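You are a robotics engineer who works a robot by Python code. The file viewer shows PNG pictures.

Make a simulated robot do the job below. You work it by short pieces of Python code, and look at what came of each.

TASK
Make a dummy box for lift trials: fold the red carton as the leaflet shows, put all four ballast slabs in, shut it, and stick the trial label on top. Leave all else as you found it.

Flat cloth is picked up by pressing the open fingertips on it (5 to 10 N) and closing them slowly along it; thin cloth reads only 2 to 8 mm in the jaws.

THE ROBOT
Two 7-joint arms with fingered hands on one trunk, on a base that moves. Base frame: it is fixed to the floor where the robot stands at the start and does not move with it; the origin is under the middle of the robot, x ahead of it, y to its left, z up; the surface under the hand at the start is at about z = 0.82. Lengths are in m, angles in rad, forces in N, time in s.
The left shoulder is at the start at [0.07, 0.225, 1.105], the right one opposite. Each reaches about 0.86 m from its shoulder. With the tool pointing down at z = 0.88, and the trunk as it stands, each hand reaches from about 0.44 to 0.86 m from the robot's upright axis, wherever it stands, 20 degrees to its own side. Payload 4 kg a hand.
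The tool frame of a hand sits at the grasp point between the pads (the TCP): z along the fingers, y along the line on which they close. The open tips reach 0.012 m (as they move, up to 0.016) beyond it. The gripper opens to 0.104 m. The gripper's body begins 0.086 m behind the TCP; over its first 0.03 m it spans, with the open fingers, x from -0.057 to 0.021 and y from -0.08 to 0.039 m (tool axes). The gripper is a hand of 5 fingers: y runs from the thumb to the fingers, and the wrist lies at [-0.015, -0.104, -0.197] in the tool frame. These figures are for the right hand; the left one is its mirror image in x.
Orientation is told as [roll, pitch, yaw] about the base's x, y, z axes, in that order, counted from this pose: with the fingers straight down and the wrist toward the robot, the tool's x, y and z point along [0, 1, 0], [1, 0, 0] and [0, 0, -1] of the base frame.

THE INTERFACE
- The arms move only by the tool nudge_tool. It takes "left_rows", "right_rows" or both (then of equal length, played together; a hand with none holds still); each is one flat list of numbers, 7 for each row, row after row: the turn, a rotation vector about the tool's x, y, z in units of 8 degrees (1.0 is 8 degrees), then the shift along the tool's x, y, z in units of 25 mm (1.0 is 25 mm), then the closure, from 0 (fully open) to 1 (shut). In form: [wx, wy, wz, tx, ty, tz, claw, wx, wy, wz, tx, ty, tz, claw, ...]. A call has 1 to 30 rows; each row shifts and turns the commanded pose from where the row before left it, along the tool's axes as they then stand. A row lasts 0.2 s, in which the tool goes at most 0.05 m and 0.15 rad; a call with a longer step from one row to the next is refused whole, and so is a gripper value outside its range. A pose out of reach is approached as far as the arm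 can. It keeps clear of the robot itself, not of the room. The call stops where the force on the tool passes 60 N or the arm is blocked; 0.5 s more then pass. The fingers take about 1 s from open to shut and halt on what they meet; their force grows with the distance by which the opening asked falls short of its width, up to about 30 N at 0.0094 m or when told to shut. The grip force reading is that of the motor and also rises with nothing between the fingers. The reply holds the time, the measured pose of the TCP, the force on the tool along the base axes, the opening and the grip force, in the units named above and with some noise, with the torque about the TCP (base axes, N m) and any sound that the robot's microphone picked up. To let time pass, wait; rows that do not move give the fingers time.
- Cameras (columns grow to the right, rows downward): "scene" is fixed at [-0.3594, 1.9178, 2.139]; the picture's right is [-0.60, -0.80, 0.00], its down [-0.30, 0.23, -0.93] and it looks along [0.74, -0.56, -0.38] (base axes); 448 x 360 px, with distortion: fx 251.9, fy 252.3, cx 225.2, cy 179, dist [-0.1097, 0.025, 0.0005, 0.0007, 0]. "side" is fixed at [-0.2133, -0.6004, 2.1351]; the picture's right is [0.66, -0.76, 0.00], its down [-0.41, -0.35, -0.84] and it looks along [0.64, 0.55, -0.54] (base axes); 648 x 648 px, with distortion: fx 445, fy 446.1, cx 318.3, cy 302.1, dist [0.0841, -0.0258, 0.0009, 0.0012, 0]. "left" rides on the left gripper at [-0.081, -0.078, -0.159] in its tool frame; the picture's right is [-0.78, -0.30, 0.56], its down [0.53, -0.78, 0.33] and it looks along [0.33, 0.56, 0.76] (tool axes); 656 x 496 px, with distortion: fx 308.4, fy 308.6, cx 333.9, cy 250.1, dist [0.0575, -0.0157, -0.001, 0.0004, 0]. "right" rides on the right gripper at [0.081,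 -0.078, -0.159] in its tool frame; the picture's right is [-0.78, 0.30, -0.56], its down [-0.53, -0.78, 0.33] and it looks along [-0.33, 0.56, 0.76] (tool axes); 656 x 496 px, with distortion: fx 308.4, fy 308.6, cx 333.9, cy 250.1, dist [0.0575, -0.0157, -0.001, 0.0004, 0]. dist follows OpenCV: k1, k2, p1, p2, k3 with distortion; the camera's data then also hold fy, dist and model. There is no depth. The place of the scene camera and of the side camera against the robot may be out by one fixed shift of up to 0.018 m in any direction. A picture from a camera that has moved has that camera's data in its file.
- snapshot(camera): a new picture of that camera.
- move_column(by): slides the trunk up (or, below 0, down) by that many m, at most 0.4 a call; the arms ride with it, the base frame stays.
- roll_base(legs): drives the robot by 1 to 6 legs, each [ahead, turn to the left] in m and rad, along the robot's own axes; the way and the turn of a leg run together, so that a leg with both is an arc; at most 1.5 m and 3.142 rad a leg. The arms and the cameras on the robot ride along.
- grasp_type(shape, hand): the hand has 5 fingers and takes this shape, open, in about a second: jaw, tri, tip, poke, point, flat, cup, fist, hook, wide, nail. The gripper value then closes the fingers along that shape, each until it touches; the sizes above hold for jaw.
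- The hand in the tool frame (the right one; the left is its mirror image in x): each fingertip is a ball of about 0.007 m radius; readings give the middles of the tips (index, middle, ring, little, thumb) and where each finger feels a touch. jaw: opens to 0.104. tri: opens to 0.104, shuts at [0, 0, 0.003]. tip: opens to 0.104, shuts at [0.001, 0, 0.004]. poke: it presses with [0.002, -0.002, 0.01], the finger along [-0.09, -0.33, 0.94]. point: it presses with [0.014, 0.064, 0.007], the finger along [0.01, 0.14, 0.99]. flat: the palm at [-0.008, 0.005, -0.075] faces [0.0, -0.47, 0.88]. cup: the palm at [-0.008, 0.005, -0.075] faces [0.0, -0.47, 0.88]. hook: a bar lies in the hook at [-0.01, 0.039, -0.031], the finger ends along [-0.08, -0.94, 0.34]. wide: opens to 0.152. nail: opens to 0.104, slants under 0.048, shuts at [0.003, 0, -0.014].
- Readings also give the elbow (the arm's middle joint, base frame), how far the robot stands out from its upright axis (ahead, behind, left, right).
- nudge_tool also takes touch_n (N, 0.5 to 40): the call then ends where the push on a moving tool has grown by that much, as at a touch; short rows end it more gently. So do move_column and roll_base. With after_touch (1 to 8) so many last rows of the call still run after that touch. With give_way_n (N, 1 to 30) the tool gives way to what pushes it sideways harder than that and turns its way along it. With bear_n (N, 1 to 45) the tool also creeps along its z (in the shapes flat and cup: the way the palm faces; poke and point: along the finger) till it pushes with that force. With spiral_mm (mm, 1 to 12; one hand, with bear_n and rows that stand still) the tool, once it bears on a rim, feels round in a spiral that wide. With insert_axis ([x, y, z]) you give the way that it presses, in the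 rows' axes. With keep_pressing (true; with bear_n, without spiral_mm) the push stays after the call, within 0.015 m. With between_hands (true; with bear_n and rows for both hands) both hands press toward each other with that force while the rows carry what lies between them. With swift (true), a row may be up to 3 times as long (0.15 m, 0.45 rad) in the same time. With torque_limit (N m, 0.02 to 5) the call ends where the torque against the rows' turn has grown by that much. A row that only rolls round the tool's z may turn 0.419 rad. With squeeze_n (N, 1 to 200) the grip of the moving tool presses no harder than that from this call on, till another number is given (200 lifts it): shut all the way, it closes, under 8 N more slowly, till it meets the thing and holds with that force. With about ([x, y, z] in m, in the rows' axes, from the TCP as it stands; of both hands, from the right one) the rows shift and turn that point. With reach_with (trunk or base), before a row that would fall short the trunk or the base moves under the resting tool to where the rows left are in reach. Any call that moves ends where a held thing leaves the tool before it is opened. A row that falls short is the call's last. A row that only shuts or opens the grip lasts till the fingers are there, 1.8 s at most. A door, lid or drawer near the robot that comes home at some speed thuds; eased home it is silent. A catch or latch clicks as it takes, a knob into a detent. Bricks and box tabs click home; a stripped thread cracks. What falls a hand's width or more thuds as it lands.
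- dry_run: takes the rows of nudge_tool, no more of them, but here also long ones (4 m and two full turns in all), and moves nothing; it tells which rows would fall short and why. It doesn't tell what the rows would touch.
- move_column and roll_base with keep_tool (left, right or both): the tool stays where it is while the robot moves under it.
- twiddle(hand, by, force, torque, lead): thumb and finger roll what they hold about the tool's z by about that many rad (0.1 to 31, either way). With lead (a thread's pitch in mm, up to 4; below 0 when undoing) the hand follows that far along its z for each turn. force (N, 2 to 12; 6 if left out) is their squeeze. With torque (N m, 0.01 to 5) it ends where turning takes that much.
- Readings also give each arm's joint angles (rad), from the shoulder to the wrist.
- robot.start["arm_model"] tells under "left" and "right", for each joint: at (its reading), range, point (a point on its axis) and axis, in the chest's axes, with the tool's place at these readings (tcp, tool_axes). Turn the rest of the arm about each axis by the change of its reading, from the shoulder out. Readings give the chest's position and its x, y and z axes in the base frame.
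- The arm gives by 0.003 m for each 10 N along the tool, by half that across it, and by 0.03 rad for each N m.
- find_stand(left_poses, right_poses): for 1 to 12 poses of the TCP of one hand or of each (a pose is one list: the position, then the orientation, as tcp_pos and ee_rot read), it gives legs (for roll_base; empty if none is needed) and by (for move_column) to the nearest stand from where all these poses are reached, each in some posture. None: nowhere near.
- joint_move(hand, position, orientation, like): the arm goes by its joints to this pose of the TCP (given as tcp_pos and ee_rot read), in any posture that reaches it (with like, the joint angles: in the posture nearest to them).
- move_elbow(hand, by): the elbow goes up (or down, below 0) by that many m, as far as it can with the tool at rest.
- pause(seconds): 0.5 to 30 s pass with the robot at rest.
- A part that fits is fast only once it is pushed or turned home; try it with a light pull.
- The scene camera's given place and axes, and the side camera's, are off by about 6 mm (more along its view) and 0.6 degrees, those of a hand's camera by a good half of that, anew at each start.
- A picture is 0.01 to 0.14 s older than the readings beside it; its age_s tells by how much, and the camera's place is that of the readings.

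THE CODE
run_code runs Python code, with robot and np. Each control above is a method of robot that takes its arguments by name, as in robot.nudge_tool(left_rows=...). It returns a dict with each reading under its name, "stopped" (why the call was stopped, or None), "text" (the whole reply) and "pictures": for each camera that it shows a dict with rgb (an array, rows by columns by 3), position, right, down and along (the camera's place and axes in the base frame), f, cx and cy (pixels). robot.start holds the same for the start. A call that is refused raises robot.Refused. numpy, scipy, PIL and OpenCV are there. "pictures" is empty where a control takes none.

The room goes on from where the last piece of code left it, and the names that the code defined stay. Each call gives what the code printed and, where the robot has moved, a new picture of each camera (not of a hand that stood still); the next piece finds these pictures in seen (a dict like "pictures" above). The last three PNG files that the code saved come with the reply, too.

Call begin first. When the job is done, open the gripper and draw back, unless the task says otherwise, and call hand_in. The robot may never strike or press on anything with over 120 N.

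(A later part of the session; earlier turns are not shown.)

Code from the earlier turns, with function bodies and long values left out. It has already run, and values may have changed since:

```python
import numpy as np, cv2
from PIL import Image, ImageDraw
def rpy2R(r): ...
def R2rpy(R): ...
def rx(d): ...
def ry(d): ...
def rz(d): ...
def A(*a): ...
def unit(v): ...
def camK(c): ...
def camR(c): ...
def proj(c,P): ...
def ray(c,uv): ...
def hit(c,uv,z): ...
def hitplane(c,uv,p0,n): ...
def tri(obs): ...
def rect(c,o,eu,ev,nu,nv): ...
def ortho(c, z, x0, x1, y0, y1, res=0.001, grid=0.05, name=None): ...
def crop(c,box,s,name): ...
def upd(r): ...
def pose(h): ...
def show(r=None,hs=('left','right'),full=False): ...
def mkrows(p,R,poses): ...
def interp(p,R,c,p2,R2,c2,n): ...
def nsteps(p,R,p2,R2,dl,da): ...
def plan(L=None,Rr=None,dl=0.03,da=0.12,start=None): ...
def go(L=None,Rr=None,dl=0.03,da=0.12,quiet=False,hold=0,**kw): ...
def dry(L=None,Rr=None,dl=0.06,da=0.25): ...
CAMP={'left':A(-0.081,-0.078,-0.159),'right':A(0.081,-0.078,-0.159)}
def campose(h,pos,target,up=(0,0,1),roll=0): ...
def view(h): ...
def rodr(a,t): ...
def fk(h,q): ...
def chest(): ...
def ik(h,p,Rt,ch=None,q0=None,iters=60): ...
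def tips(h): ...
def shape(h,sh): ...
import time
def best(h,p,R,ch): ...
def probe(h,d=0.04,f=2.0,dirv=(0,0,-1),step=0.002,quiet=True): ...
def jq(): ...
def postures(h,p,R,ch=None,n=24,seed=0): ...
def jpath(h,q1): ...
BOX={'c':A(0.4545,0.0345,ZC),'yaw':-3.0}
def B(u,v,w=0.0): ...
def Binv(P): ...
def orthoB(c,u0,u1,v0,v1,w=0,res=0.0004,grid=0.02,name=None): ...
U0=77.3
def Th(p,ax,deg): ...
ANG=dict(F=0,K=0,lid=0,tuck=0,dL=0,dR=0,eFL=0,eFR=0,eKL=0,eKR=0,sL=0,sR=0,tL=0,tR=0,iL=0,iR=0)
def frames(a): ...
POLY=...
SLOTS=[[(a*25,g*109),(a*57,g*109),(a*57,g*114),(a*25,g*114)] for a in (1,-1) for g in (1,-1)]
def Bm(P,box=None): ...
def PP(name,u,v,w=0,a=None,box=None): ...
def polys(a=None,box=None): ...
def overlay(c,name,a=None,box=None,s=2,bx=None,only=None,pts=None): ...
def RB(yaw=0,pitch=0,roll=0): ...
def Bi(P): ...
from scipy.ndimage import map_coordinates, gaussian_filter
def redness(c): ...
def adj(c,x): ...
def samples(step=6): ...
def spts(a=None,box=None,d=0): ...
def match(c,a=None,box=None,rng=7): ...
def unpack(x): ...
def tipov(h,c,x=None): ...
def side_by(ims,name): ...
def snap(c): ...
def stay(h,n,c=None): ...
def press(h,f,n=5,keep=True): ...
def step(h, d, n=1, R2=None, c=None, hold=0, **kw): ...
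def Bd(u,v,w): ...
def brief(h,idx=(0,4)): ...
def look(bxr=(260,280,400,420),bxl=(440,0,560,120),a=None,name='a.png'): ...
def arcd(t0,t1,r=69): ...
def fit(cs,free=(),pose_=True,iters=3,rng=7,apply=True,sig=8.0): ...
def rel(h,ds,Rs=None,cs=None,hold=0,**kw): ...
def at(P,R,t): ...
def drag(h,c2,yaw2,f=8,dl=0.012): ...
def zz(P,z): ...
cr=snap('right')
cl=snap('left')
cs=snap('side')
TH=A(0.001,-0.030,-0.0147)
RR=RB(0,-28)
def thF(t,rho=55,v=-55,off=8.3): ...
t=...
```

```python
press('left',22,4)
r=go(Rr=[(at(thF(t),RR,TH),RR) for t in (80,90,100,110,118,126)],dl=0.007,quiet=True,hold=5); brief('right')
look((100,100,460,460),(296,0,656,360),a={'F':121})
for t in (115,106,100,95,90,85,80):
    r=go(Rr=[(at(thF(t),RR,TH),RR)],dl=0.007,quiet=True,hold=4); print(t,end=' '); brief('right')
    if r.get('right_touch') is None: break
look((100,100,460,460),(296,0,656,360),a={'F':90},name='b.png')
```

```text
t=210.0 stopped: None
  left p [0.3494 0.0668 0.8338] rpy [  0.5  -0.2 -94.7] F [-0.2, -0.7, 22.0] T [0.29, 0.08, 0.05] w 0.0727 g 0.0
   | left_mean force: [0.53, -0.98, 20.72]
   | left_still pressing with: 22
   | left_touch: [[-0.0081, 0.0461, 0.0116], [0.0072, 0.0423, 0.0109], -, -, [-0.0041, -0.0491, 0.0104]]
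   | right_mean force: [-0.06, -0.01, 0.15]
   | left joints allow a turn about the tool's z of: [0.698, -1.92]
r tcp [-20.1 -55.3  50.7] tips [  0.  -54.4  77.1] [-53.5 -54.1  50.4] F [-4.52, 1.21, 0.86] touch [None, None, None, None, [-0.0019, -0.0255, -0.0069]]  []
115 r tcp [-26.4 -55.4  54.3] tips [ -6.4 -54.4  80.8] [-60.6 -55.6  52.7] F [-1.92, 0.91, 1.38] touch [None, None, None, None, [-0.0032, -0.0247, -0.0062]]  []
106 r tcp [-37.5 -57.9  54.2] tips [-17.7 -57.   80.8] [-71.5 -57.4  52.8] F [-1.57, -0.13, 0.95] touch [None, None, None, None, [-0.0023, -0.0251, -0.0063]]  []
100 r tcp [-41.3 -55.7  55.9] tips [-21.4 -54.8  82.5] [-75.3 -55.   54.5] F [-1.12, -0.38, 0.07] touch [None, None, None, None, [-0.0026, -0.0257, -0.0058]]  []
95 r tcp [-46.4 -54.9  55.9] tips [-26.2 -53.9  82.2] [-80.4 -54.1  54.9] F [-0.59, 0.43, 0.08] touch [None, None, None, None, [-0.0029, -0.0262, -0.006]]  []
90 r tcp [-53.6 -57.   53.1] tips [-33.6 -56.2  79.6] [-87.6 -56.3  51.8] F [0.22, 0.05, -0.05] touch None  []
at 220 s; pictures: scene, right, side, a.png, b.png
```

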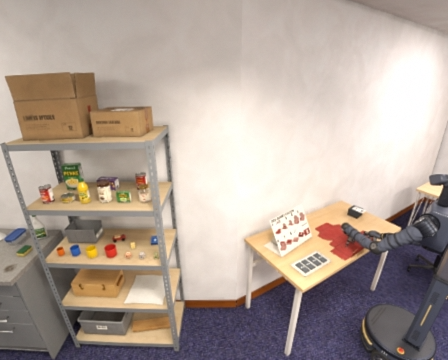

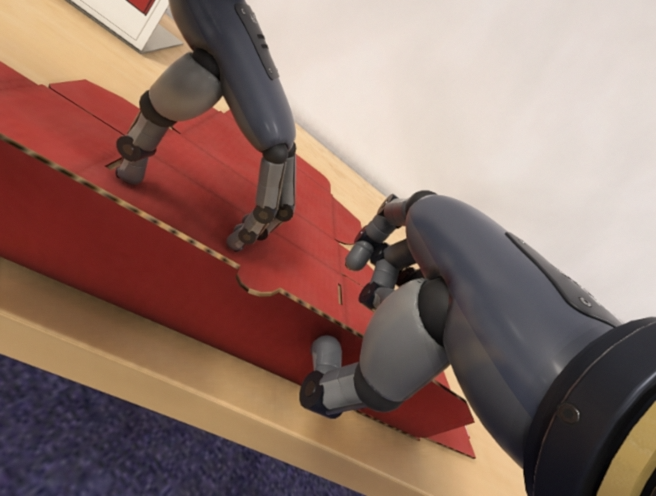

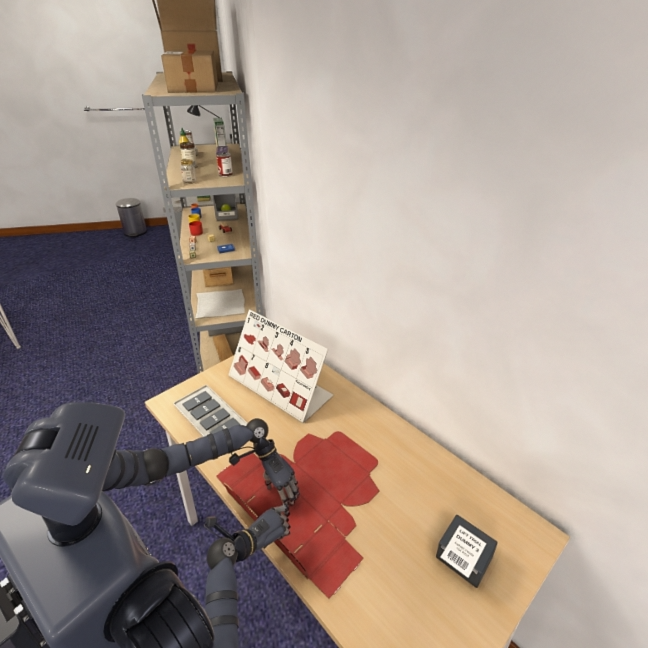

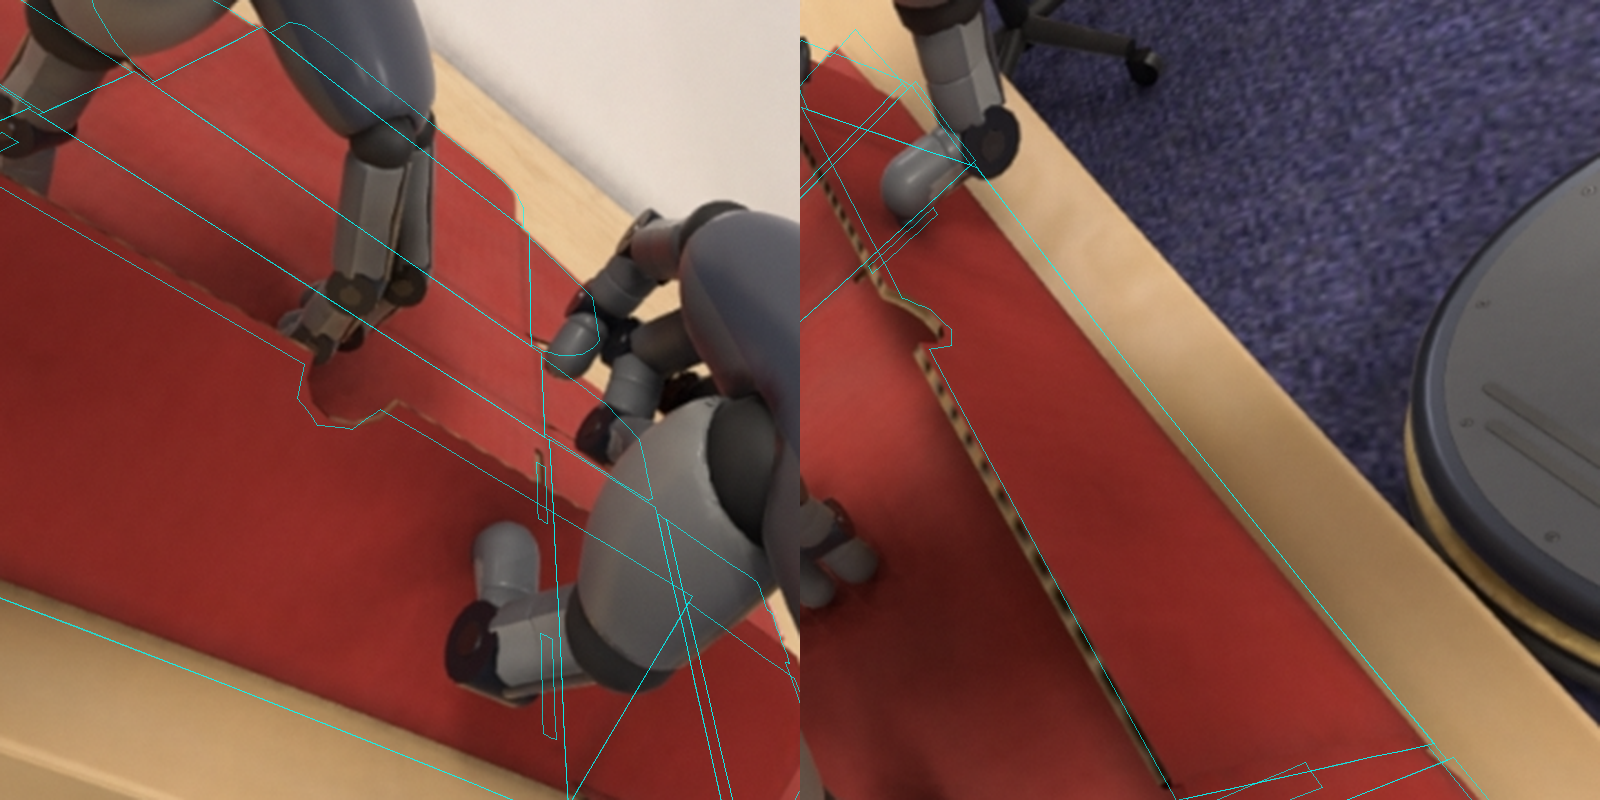

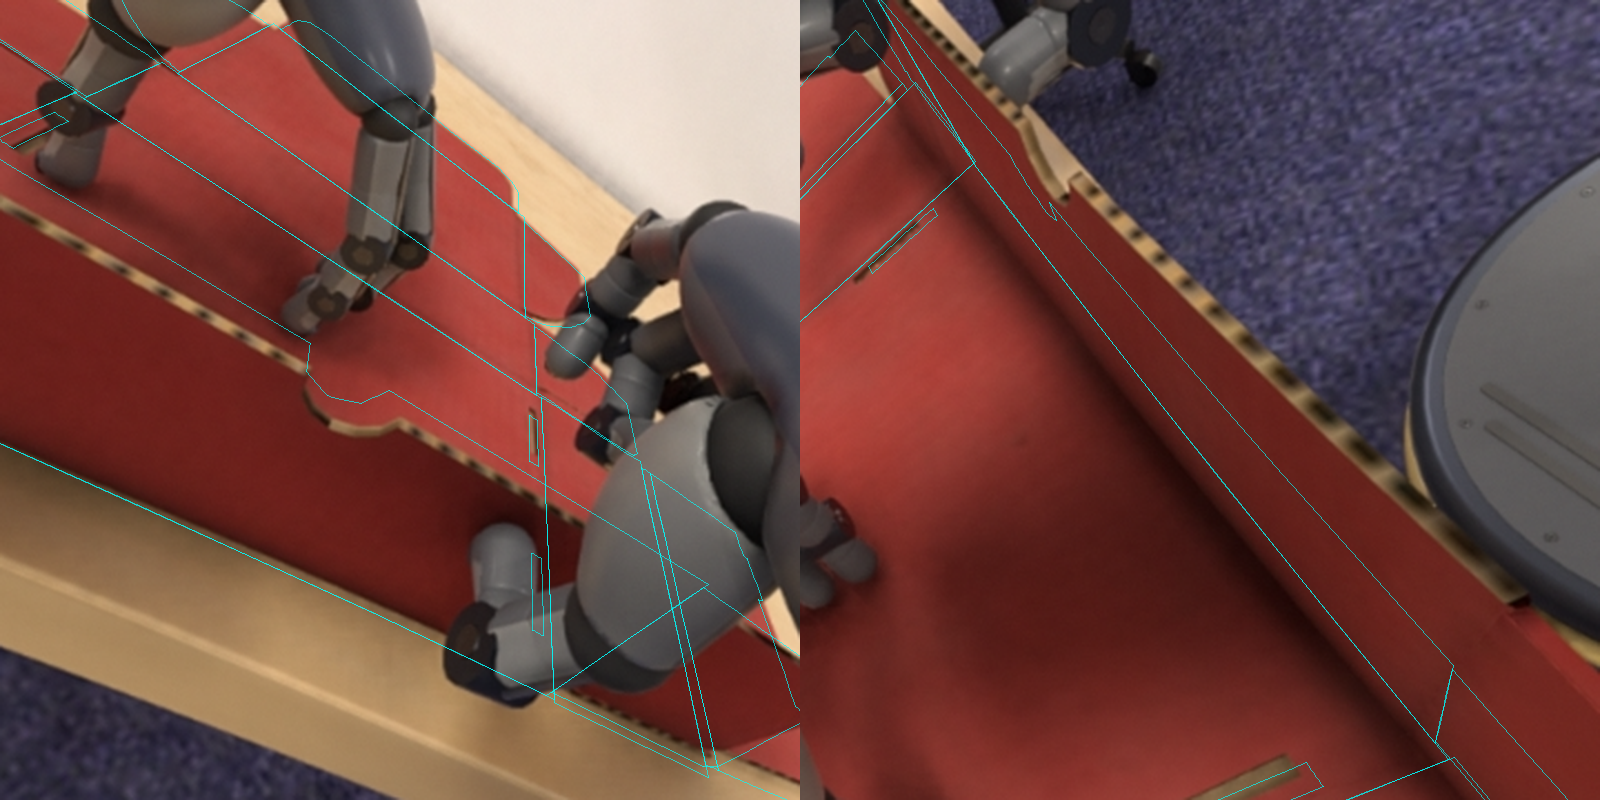

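```python
lib6=r'''
from scipy.optimize import minimize
from scipy.ndimage import binary_dilation
def _iscrease(k,a,b):
    m=(a+b)/2; t=unit(b-a); n=A(-t[1],t[0])
    for k2,pl in POLY.items():
        if k2==k: continue
        for sg in (1,-1):
            if cv2.pointPolygonTest(np.array(pl,np.float32),tuple(map(float,m+sg*0.4*n)),False)>0: return True
    return False
def mksamples():
    S=[]
    for k,pl in POLY.items():
        pl=np.array(pl,float)
        for i in range(len(pl)):
            a,b=pl[i],pl[(i+1)%len(pl)]; L=np.linalg.norm(b-a)
            if L<5: continue
            cr=_iscrease(k,a,b); n=max(1,int(L/5))
            for t in (np.arange(n)+0.5)/n: S.append((k,*(a+(b-a)*t),*((b-a)/L),0.5 if cr else 1.0))
    for sl in SLOTS:
        sl=np.array(sl,float); a=(sl[0]+sl[3])/2; b=(sl[1]+sl[2])/2
        for i in range(4):
            a,b=sl[i],sl[(i+1)%4]; L=np.linalg.norm(b-a); n=max(1,int(L/5))
            for t in (np.arange(n)+0.5)/n: S.append(('base',*(a+(b-a)*t),*((b-a)/L),1.0))
    return S
E_=mksamples(); EK=np.array([x[0] for x in E_]); EP=np.array([x[1:3] for x in E_]); ED=np.array([x[3:5] for x in E_]); EW=np.array([x[5] for x in E_]); EI={k:np.where(EK==k)[0] for k in POLY}
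EQ=np.c_[EP,np.zeros(len(EP)),np.ones(len(EP))]; EDQ=np.c_[ED,np.zeros((len(EP),2))]
MASK={}
for k,pl in POLY.items():
    m=np.zeros((800,800),np.uint8); cv2.fillPoly(m,[np.round(np.array(pl)+400).astype(np.int32)],1); MASK[k]=cv2.erode(m,np.ones((3,3)))>0
def epts(a,box):
    T=frames({**ANG,**a}); P=np.zeros((len(EP),3)); D=np.zeros((len(EP),3))
    for k,i in EI.items(): P[i]=(EQ[i]@T[k].T)[:,:3]; D[i]=(EDQ[i]@T[k].T)[:,:3]
    return Bm(P,box),D@rz(box['yaw']).T,T,P
def visible(c,a,box):
    Pw,D,T,P=epts(a,box); C=((c['position']-box['c'])@rz(box['yaw']))*1000; vis=np.ones(len(P),bool)
    for k in POLY:
        Ti=np.linalg.inv(T[k]); c0=(Ti@np.r_[C,1])[:3]; p=P@Ti[:3,:3].T+Ti[:3,3]
        cross=(c0[2]*p[:,2]<0)&(np.abs(p[:,2])>1.0); t=c0[2]/(c0[2]-p[:,2]+1e-12); x=c0[:2]+(p[:,:2]-c0[:2])*t[:,None]
        ii=np.clip(np.round(x+400).astype(int),0,799); vis&=~(cross&MASK[k][ii[:,1],ii[:,0]])
    return vis
def grads(c,sig):
    key='_g%.1f'%sig
    if key not in c:
        f=c['rgb'].astype(np.float32)+6; g=f[...,1]/f[...,0]; red=g<0.5
        L=np.log(f[...,0]); near=cv2.dilate(red.astype(np.uint8),np.ones((7,7)))
        o=[]
        Jxx=Jxy=Jyy=0
        for ch,w in ((np.clip(g,0,0.8),1.0),(L,0.35)):
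            gy,gx=np.gradient(cv2.GaussianBlur(ch,(0,0),0.7)); gx=gx*w; gy=gy*w; Jxx=Jxx+gx*gx; Jxy=Jxy+gx*gy; Jyy=Jyy+gy*gy
        m=np.sqrt(Jxx+Jyy)+1e-6; sat=np.clip(m-0.006,0,0.06)/0.06*near
        c[key]=[cv2.GaussianBlur((sat*J/m**2).astype(np.float32),(0,0),sig) for J in (Jxx,Jxy,Jyy)]
    return c[key]
def escore(cs,vs,a,box,sig):
    Pw,D,_,_=epts(a,box); tot=0
    for c,v in zip(cs,vs):
        uv=proj(c,Pw[v]); t=proj(c,Pw[v]+0.001*D[v])-uv; ln=np.linalg.norm(t,axis=1)+1e-9; nx,ny=-t[:,1]/ln,t[:,0]/ln
        G=[map_coordinates(g,[uv[:,1],uv[:,0]],order=1,cval=0) for g in grads(c,sig)]
        tot+=(EW[v]*np.clip(2*(G[0]*nx*nx+2*G[1]*nx*ny+G[2]*ny*ny)-(G[0]+G[2]),-0.05,9)*np.minimum(ln,1.5)).sum()
    return tot
def efit(cs,free=(),pose_=True,span=20,apply=True,quiet=False,pspan=8):
    free=list(free); a0=dict(ANG); b0=dict(BOX); x=np.zeros(3+len(free))
    def un(x): return {k:a0[k]+x[3+i] for i,k in enumerate(free)},{'c':b0['c']+Bd(x[0],x[1],0),'yaw':b0['yaw']+x[2]*0.3}
    ids=([0,1,2] if pose_ else [])+list(range(3,len(x)))
    for rnd,(sig,fr) in enumerate(((3.0,1.0),(3.0,0.6),(2.0,0.3),(1.3,0.15),(1.3,0.08))):
        for i in ids:
            vs=[visible(c,*un(x)) for c in cs]
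            sp=(pspan if i<3 else span)*fr; ds=np.linspace(-sp,sp,max(9,int(2*sp/1.3)|1)); sc=[]
            for d in ds:
                y=x.copy(); y[i]+=d
                if i>=3 and rnd==0: vs=[visible(c,*un(y)) for c in cs]
                sc.append(escore(cs,vs,*un(y),sig)-1e-4*d*d)
            x[i]+=ds[int(np.argmax(sc))]
    a,bx=un(x)
    if not quiet: print('efit d',np.round(x[:2],1),round(x[2]*0.3,2),{k:round(float(v),1) for k,v in a.items()},'box',bx['c'][:2],round(bx['yaw'],2))
    if apply: BOX.update(bx); ANG.update(a)
    return a,bx
def ov(c,a=None,box=None,s=1.3,bx=None,pts=None):
    H,W=c['rgb'].shape[:2]; bx=bx or (0,0,W,H); box=box or BOX; a=a or {}
    im=Image.fromarray(c['rgb']).crop(bx); im=im.resize((int(im.width*s),int(im.height*s)),Image.LANCZOS); d=ImageDraw.Draw(im,'RGBA')
    Pw,D,_,_=epts(a,box); v=visible(c,a,box); f=lambda uv:(uv+0.5-A(bx[0],bx[1]))*s
    u1=f(proj(c,Pw[v]-0.0013*D[v])); u2=f(proj(c,Pw[v]+0.0013*D[v]))
    for p,q in zip(u1,u2):
        if p[0]>-3e3 and q[0]>-3e3: d.line([tuple(p),tuple(q)],fill=(0,255,255,210))
    if pts is not None:
        for x in f(proj(c,pts)): d.ellipse([x[0]-3,x[1]-3,x[0]+3,x[1]+3],outline=(255,255,0,255))
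    return im
SBX=(170,370,430,620)
def see(free=None,pose_=True,span=20,cams=('right','left','side'),name='a.png',pspan=8):
    global CR,CLf,CS
    CR,CLf,CS=snap('right'),snap('left'),snap('side'); d={'right':CR,'left':CLf,'side':CS}
    if free is not None: efit([d[k] for k in cams],free,pose_,span,pspan=pspan)
    side_by([ov(CR),ov(CLf)],name)
'''
open('lib6.py','w').write(lib6); exec(lib6)
ZC=0.8222; BOX['c'][2]=ZC
ANG['F']=82
t0=time.time(); see(['F']); print(time.time()-t0)
```

```text
efit d [ 4.6 -1.8] 1.33 {'F': 82.0} box [0.3229 0.0169] -3.52
4.426189661026001
at 220 s; pictures: a.png
```

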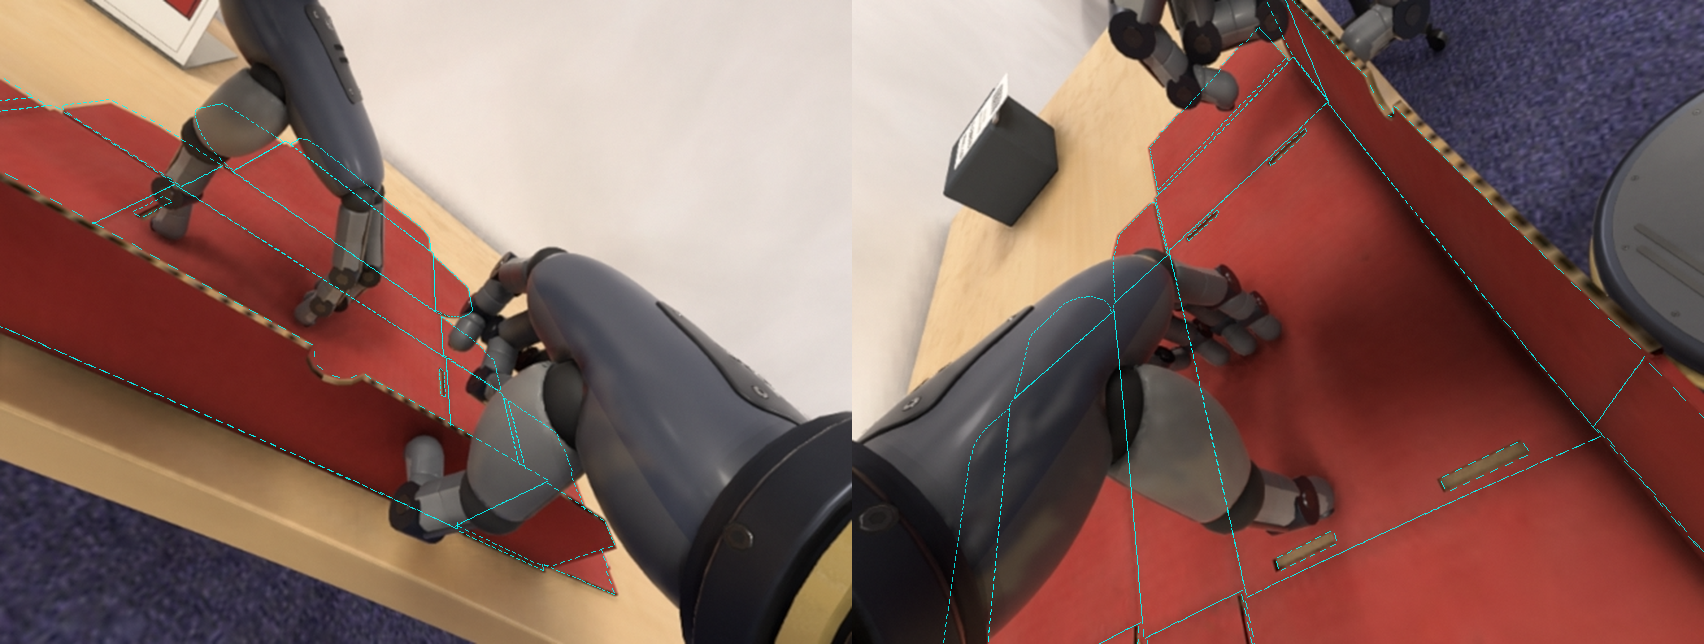

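```python
r=go(Rr=[(at(thF(t),RR,TH),RR) for t in (90,100,110,118,126,133)],dl=0.007,quiet=True,hold=5); brief('right')
ANG['F']=131; see(['F'],span=8,name='a.png')
r=go(Rr=[(at(thF(t),RR,TH),RR) for t in (120,110,100,90,78)],dl=0.007,quiet=True,hold=5); brief('right')
ANG['F']=89; see(['F'],span=8,name='b.png')
```

```text
r tcp [-13.2 -55.5  48.5] tips [  7.  -55.   74.9] [-46.4 -54.   47.3] F [-4.68, -0.03, 1.54] touch [None, None, None, None, [-0.002, -0.0243, -0.007]]  []
efit d [-0.7 -0.1] 0.0 {'F': 133.0} box [0.3222 0.0168] -3.52
r tcp [-62.6 -57.7  51.6] tips [-42.6 -57.3  78.1] [-96.7 -55.2  50.4] F [0.17, -0.02, 0.06] touch None  []
efit d [-0.2  0.1] 0.13 {'F': 95.1} box [0.322 0.017] -3.39
at 227 s; pictures: scene, right, side, a.png, b.png
```

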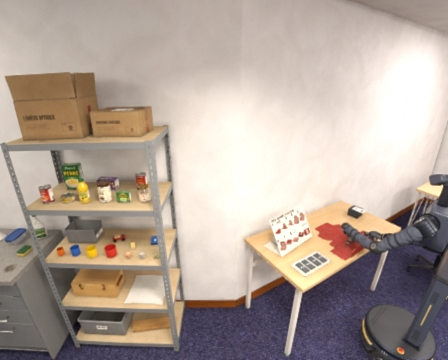

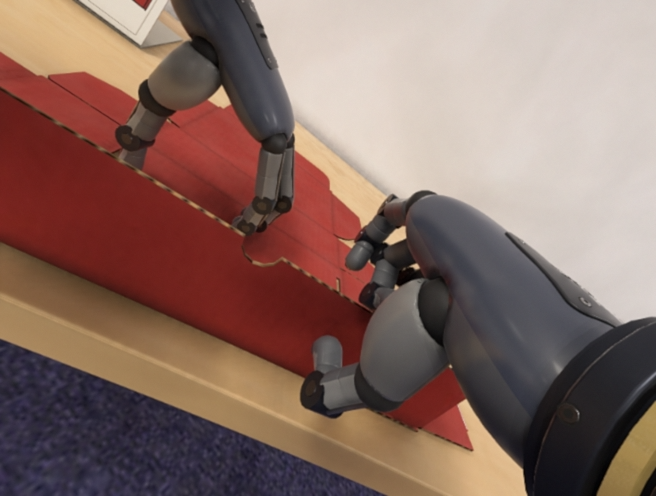

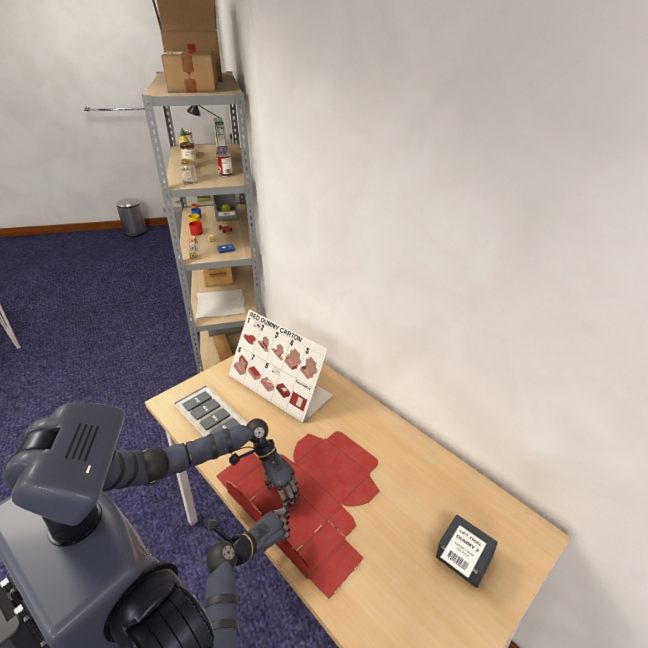

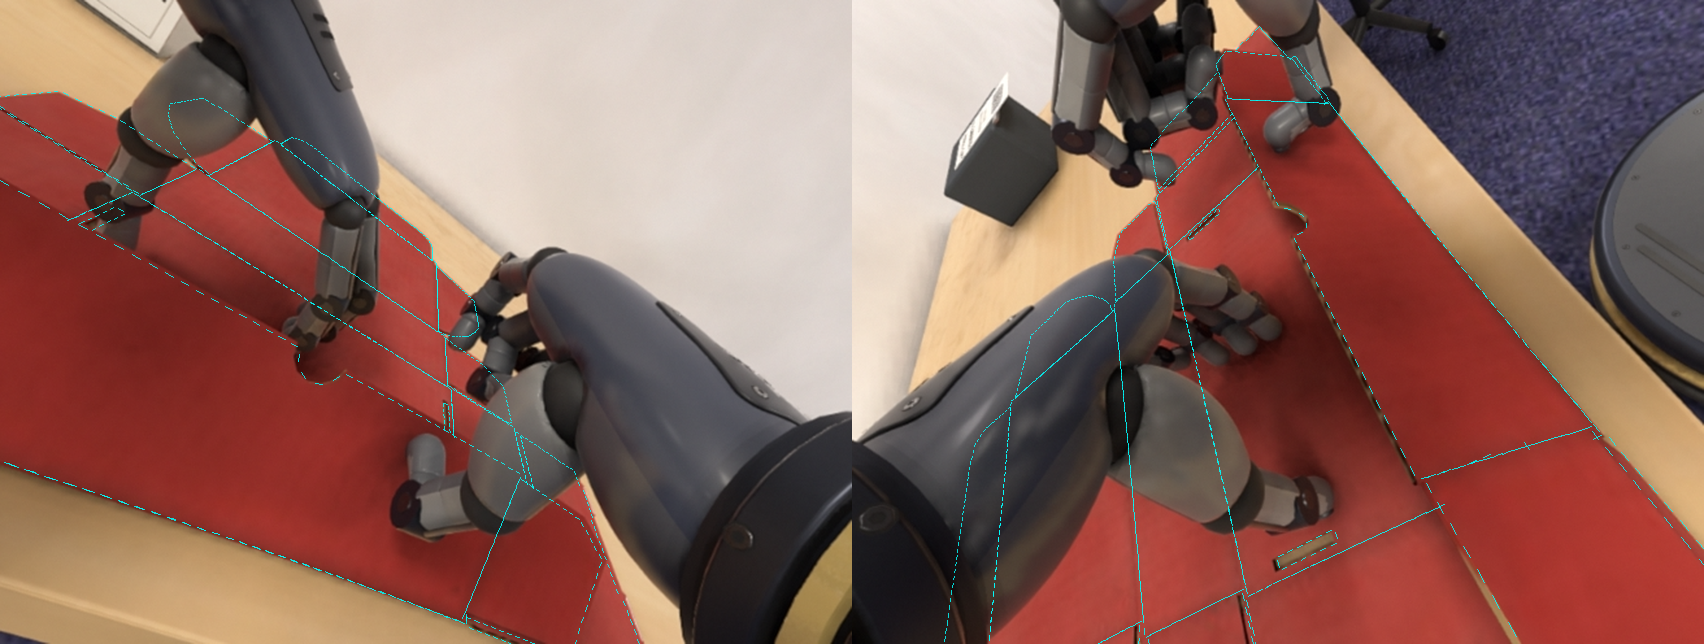

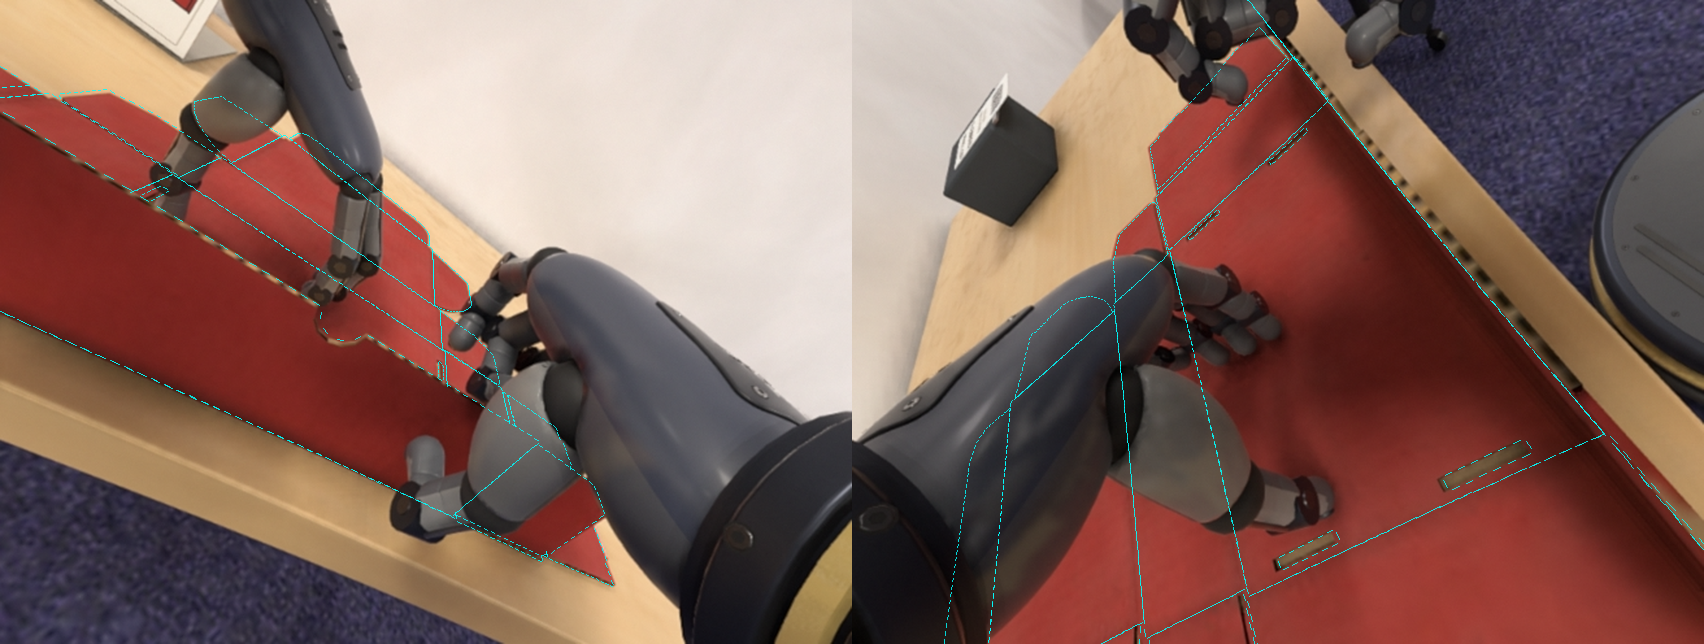

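```python
def RfromB(y,z):
    z=unit(z); y=unit(np.asarray(y,float)-z*(z@np.asarray(y,float))); return rz(BOX['yaw'])@np.array([np.cross(y,z),y,z]).T
def lidR(ph,tilt=15):
    f=np.radians(ph); n=A(np.sin(f),0,-np.cos(f)); t=np.radians(tilt)
    return RfromB(n*np.cos(t)-A(0,1,0)*np.sin(t),A(0,1,0)*np.cos(t)+n*np.sin(t))
FI=A(-0.003,0.033,0.003)
def lidP(ph,rho=130,v=-122,off=8.3):
    f=np.radians(ph); return Bm((U0+rho*np.cos(f)+off*np.sin(f),v,rho*np.sin(f)-off*np.cos(f)))
def track(h,poses,q0=None,ch=None):
    q=q0
    for p,R in poses:
        q,e,m,el=ik(h,p,R,ch,q,40); print(np.round(q,2),'err %.3f margin %.2f'%(e,m),np.round(el,2),'cam',np.round(p+R@CAMP[h],3),'wrist z %.3f'%(p+R@A(0,-0.104,-0.197))[2])
    return q
for tilt in (15,30):
    ps=[(at(lidP(max(ph,15)),lidR(max(ph,20),tilt),FI),lidR(max(ph,20),tilt)) for ph in (130,110,90,70,50,30,15)]
    track('right',ps,A(0.3,0.7,-0.1,1.5,0.8,-1.0,0.0)); print()
```

```text
[ 0.09 -0.02  0.15  0.95  2.36 -1.35 -1.31] err 0.000 margin 0.38 [-0.08 -0.22  0.97] cam [ 0.139 -0.222  0.896] wrist z 0.811
[-0.02  0.08 -0.01  1.33  2.32 -0.83 -0.89] err 0.000 margin 0.48 [-0.12 -0.25  0.97] cam [ 0.179 -0.225  0.975] wrist z 0.887
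[ 0.07  0.33 -0.3   1.5   2.18 -0.36 -0.29] err 0.000 margin 0.68 [-0.09 -0.33  0.99] cam [ 0.244 -0.229  1.036] wrist z 0.955
[ 0.58  0.73 -1.08  1.49  2.26  0.04  0.43] err 0.000 margin 0.60 [ 0.02 -0.43  1.09] cam [ 0.325 -0.233  1.071] wrist z 1.007
[ 1.11  0.69 -1.72  1.3   2.26 -0.04  1.09] err 0.000 margin 0.60 [ 0.11 -0.42  1.18] cam [ 0.414 -0.239  1.077] wrist z 1.037
[ 1.13  0.5  -1.65  0.9   2.26 -0.5   1.27] err 0.000 margin 0.60 [ 0.14 -0.37  1.17] cam [ 0.499 -0.244  1.051] wrist z 1.041
[ 1.09  0.25 -1.49  0.36  2.26 -0.85  1.15] err 0.000 margin 0.33 [ 0.16 -0.29  1.15] cam [ 0.54  -0.246  1.017] wrist z 1.022

[ 0.08 -0.18  0.3   0.88  2.42 -1.39 -1.42] err 0.000 margin 0.22 [-0.09 -0.17  0.98] cam [ 0.121 -0.178  0.878] wrist z 0.789
[-0.09 -0.12  0.08  1.36  2.42 -0.75 -1.11] err 0.000 margin 0.28 [-0.14 -0.19  0.97] cam [ 0.156 -0.18   0.966] wrist z 0.875
[-0.04  0.17 -0.26  1.6   2.27 -0.1  -0.54] err 0.000 margin 0.58 [-0.12 -0.28  0.98] cam [ 0.218 -0.184  1.036] wrist z 0.955
[ 0.84  0.74 -1.52  1.64  2.56  0.6   0.36] err 0.000 margin 0.30 [ 0.06 -0.43  1.13] cam [ 0.302 -0.189  1.081] wrist z 1.019
[ 1.56  0.47 -2.45  1.47  2.86  0.44  1.05] err 0.003 margin 0.00 [ 0.17 -0.36  1.28] cam [ 0.395 -0.195  1.095] wrist z 1.059
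[ 1.34  0.47 -1.99  1.1   1.61 -0.37  2.19] err 0.000 margin 0.57 [ 0.16 -0.36  1.23] cam [ 0.488 -0.2    1.075] wrist z 1.071
[ 1.23  0.32 -1.82  0.72  1.96 -0.64  1.75] err 0.000 margin 0.68 [ 0.17 -0.31  1.19] cam [ 0.533 -0.203  1.043] wrist z 1.054
at 227 s; pictures: none, as the robot has not moved
```

```python
def lidR(ph,tilt=15,gam=0):
    f=np.radians(ph); n=A(np.sin(f),0,-np.cos(f)); e=A(np.cos(f),0,np.sin(f)); t=np.radians(tilt); g=np.radians(gam); d=A(0,1,0)*np.cos(g)+e*np.sin(g)
    return RfromB(n*np.cos(t)-d*np.sin(t),d*np.cos(t)+n*np.sin(t))
p,R=pose('right')
r=go(Rr=[(p+Bd(-25,0,10),None),(p+Bd(-25,-30,80),RB(0,-15)),(Bm((30,-260,160)),RB(40,-20))],quiet=True)
shape('right','jaw')
r=go(L=[(pose('left')[0]+A(0,0,0.11),None),(Bm((-73,45,115)),RB(0),0.5)],quiet=True)
RR=lidR(10,22,25); pR=at(Bm((195,-205,35)),RR,FI)
dry(Rr=[(Bm((120,-260,140)),lidR(60,22,25),0.5),(pR,RR,0.5)]); jq()
see(['F'],span=6)
```

```text
right jaw [[0.0063, 0.0566, 0.0031], [-0.0111, 0.051, 0.0036], [-0.0285, 0.0539, 0.0024], [-0.0436, 0.0458, -0.0136], [0.0014, -0.058, 0.0022]] 0.0971
14 rows: every row is in reach
right fingertips at the last pose, as now bent (base frame): [[0.51, -0.213, 0.837], [0.495, -0.205, 0.833], [0.48, -0.2, 0.832], [0.456, -0.208, 0.837], [0.506, -0.172, 0.947]]
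left [0.195, 0.225, -0.656, 2.089, -0.075, -1.578, 0.632] elbow [-0.0499, 0.2899, 0.987]
right [0.368, 1.073, -0.627, 1.899, 1.159, -0.545, -0.112] elbow [-0.0565, -0.5082, 1.1512]
chest [-0.2002, -0.0001, 1.3027] [-0.2002, 0.0, -0.004]
efit d [ 0.9 -0.5] -0.18 {'F': 94.6} box [0.3229 0.0164] -3.57
at 235 s; pictures: scene, right, left, side, a.png
```

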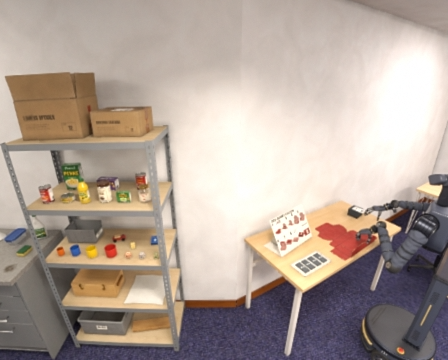

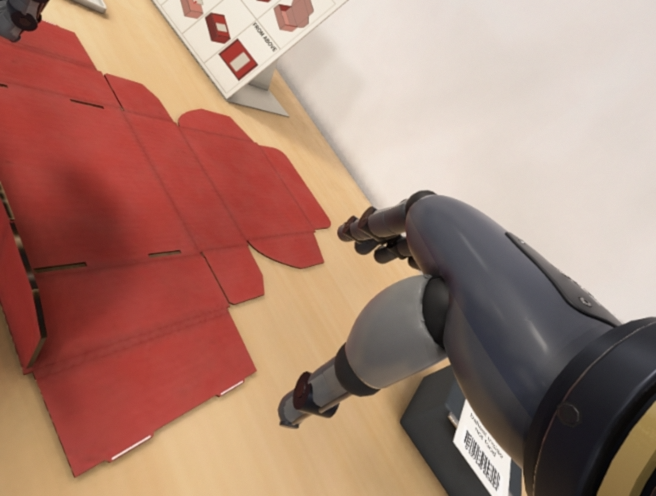

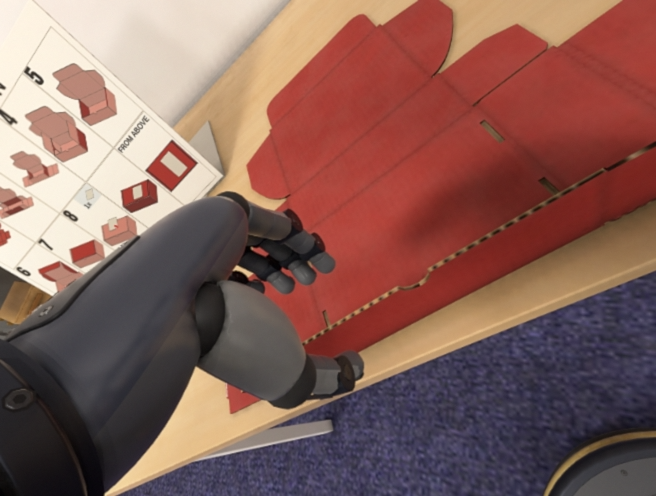

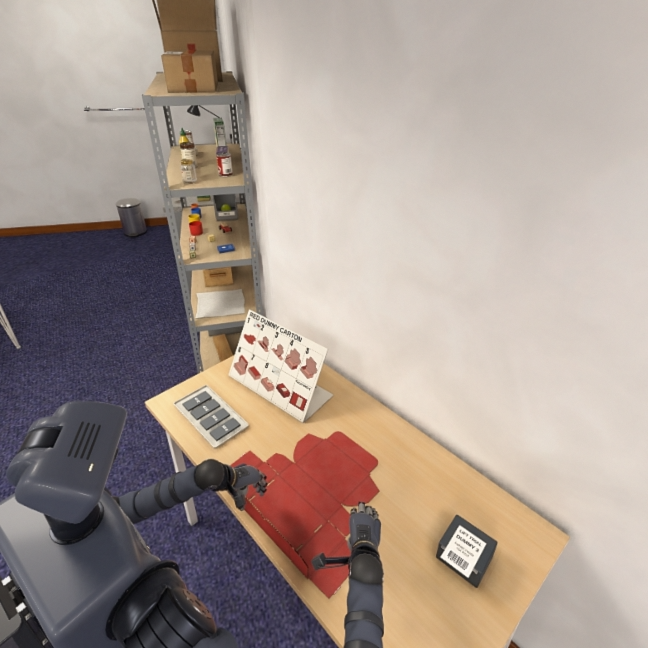

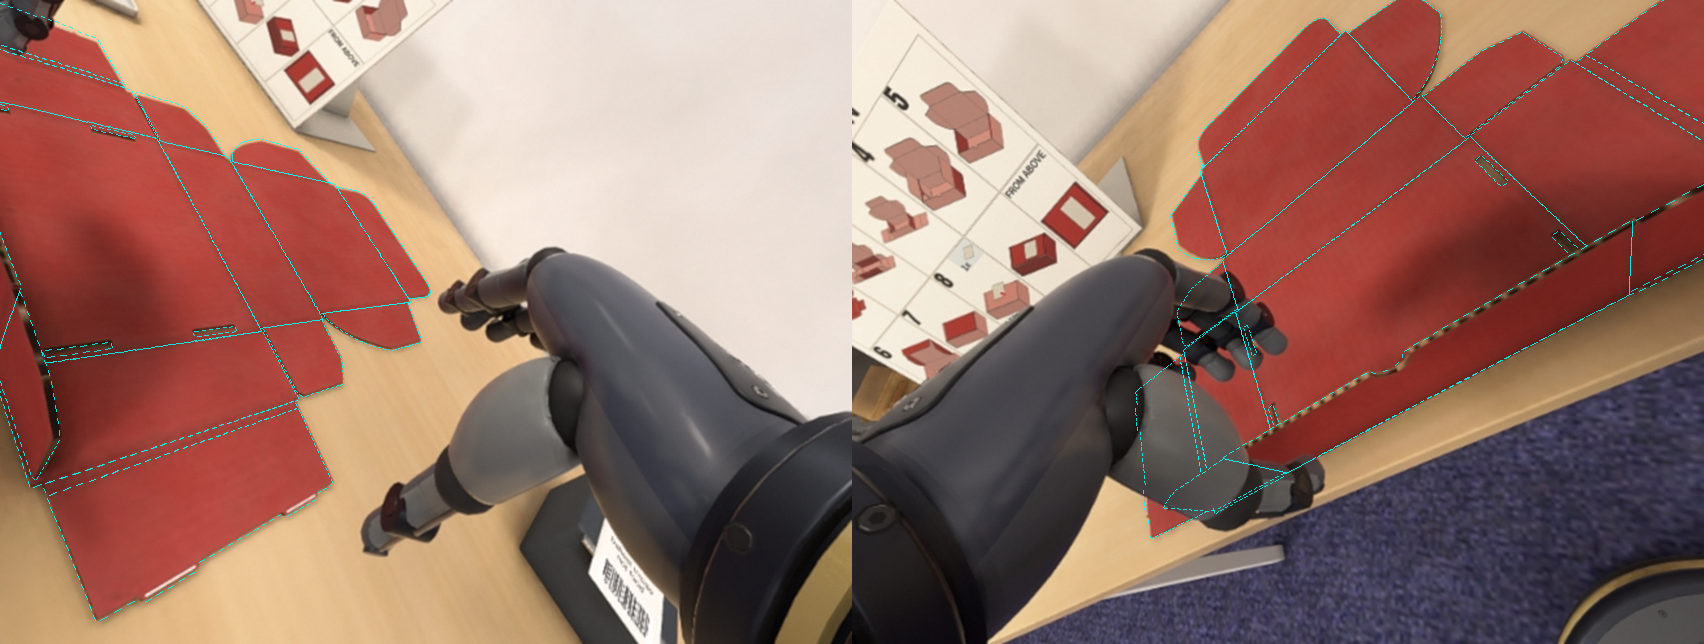

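```python
r=go(L=[(Bm((-73,0,100)),RB(0,3),0.55),(Bm((-74,0,47)),RB(0,3),0.55)],dl=0.015,quiet=True); brief('left')
r=go(L=(None,None,1.0),squeeze_n=12,hold=2); brief('left',(0,1,2,3,4))
p0,R0l=pose('left'); piv=Bm((360,0,0)); PIN=(p0.copy(),R0l.copy())
def tiltpose(a,ra=0.5):
    Rm=rz(BOX['yaw'])@ry(a)@rz(-BOX['yaw']); Rh=rz(BOX['yaw'])@ry(a*ra)@rz(-BOX['yaw']); return (piv+Rm@(PIN[0]-piv),Rh@PIN[1])
r=go(L=[tiltpose(a) for a in (3,7,11,14.5)],dl=0.012,hold=2); brief('left')
```

```text
l tcp [-75.5  -0.4  47. ] tips [-44.3  -6.5  41.2] [-106.5   -0.4   45.7] F [-0.3, 0.0, -0.2] touch None  []
t=239.3 stopped: None
  left p [0.2479 0.0204 0.869 ] rpy [ 0.2  3.1 -3.5] F [0.4, 0.1, -0.2] T [0.0, -0.03, -0.07] w 0.0 g 11.7
   | left_mean force: [0.02, -0.13, 0.03]
   | left_touch: [[-0.0072, -0.0006, 0.0047], [0.0113, -0.0017, 0.0041], [0.0285, -0.0017, 0.0018], -, [-0.0005, -0.004, 0.0022]]
   | right_mean force: [-0.12, -0.21, -0.1]
   | left joints allow a turn about the tool's z of: [4.014, -0.873]
   err left [ 0.4 -0.3 -0.2] mm 0.2 deg
l tcp [-75.1  -0.7  46.8] tips [-71.5  -7.7  41.5] [-70.7  10.   43.6] [-72.   27.4  45.9] [-72.8  42.   58.5] [-84.2  -2.   44.7] F [0.02, -0.13, 0.03] touch [[-0.0072, -0.0006, 0.0047], [0.0113, -0.0017, 0.0041], [0.0285, -0.0017, 0.0018], None, [-0.0005, -0.004, 0.0022]]  []
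t=242.0 stopped: None
  left p [0.2753 0.0177 0.9768] rpy [ 0.2 10.5 -3.7] F [1.3, 0.3, -0.1] T [-0.02, -0.01, -0.01] w 0.0 g 12.1
   | left_mean force: [-0.37, 0.0, -0.02]
   | left_touch: [[-0.0062, -0.0002, 0.0034], [0.0107, -0.002, 0.0031], [0.0273, -0.0028, 0.0004], -, [0.0002, -0.0038, 0.0031]]
   | right_mean force: [-0.09, 0.03, -0.01]
   | left joints allow a turn about the tool's z of: [3.84, -0.349]
   err left [ 1.9 -1.1  0.4] mm 0.3 deg
l tcp [-47.6  -1.7 154.6] tips [-44.7  -8.2 149.8] [-56.9  -3.  153.7] F [-0.37, 0.0, -0.02] touch [[-0.0062, -0.0002, 0.0034], [0.0107, -0.002, 0.0031], [0.0273, -0.0028, 0.0004], None, [0.0002, -0.0038, 0.0031]]  []
at 242 s; pictures: scene, left, side
```

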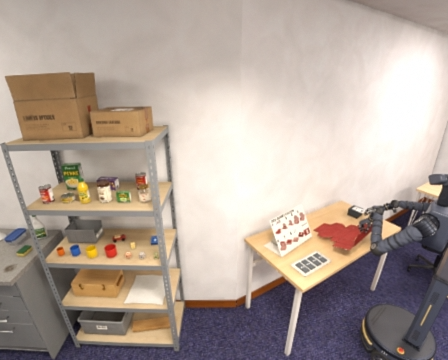

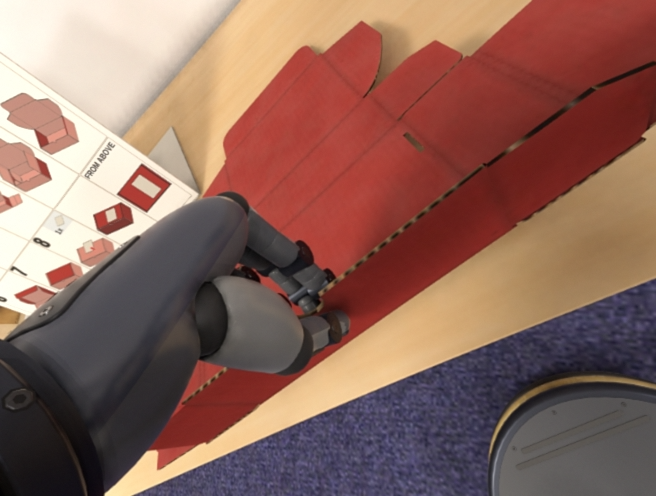

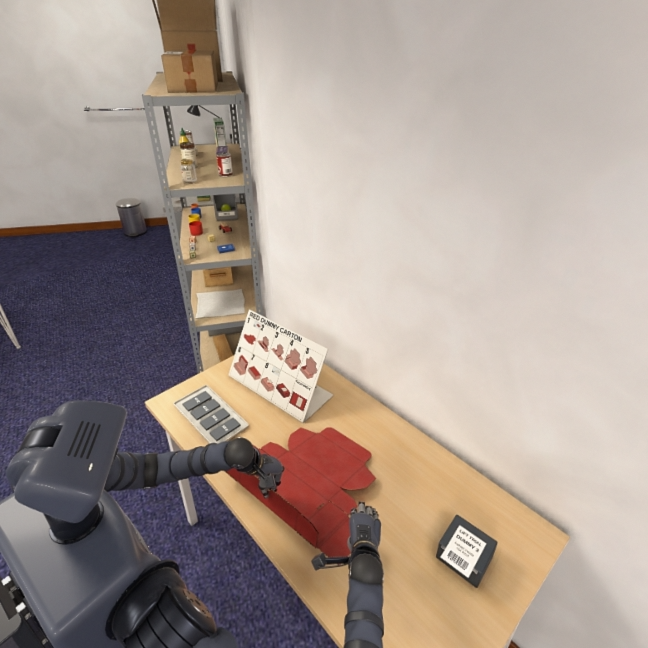

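```python
RR=lidR(2,22,18); pR=at(Bm((210,-205,60)),RR,FI)
dry(Rr=[(Bm((130,-300,170)),lidR(60,22,18),0.5),(at(Bm((210,-235,100)),RR,FI),RR,0.5),(pR,RR,0.5),(at(Bm((210,-205,15)),RR,FI),RR),(at(Bm((210,-122,15)),RR,FI),RR)])
cr=snap('right'); cl=snap('left'); crop(cr,(0,100,460,496),3,'a.png'); crop(cl,(256,0,556,220),4,'b.png')
```

```text
18 rows: right hand would fall short: row 16 (row 16: joint 4 at its end (1 is at the shoulder); short by 0.007 m and 0.0 rad; the last pose is in reach with the trunk moved by -0.05 m; with reach_with the robot looks for a place from which the rows are in reach)
right fingertips at the last pose, as now bent (base frame): [[0.528, -0.131, 0.817], [0.513, -0.125, 0.815], [0.496, -0.122, 0.816], [0.475, -0.132, 0.824], [0.535, -0.089, 0.926]]
at 242 s; pictures: scene, side, a.png, b.png
```

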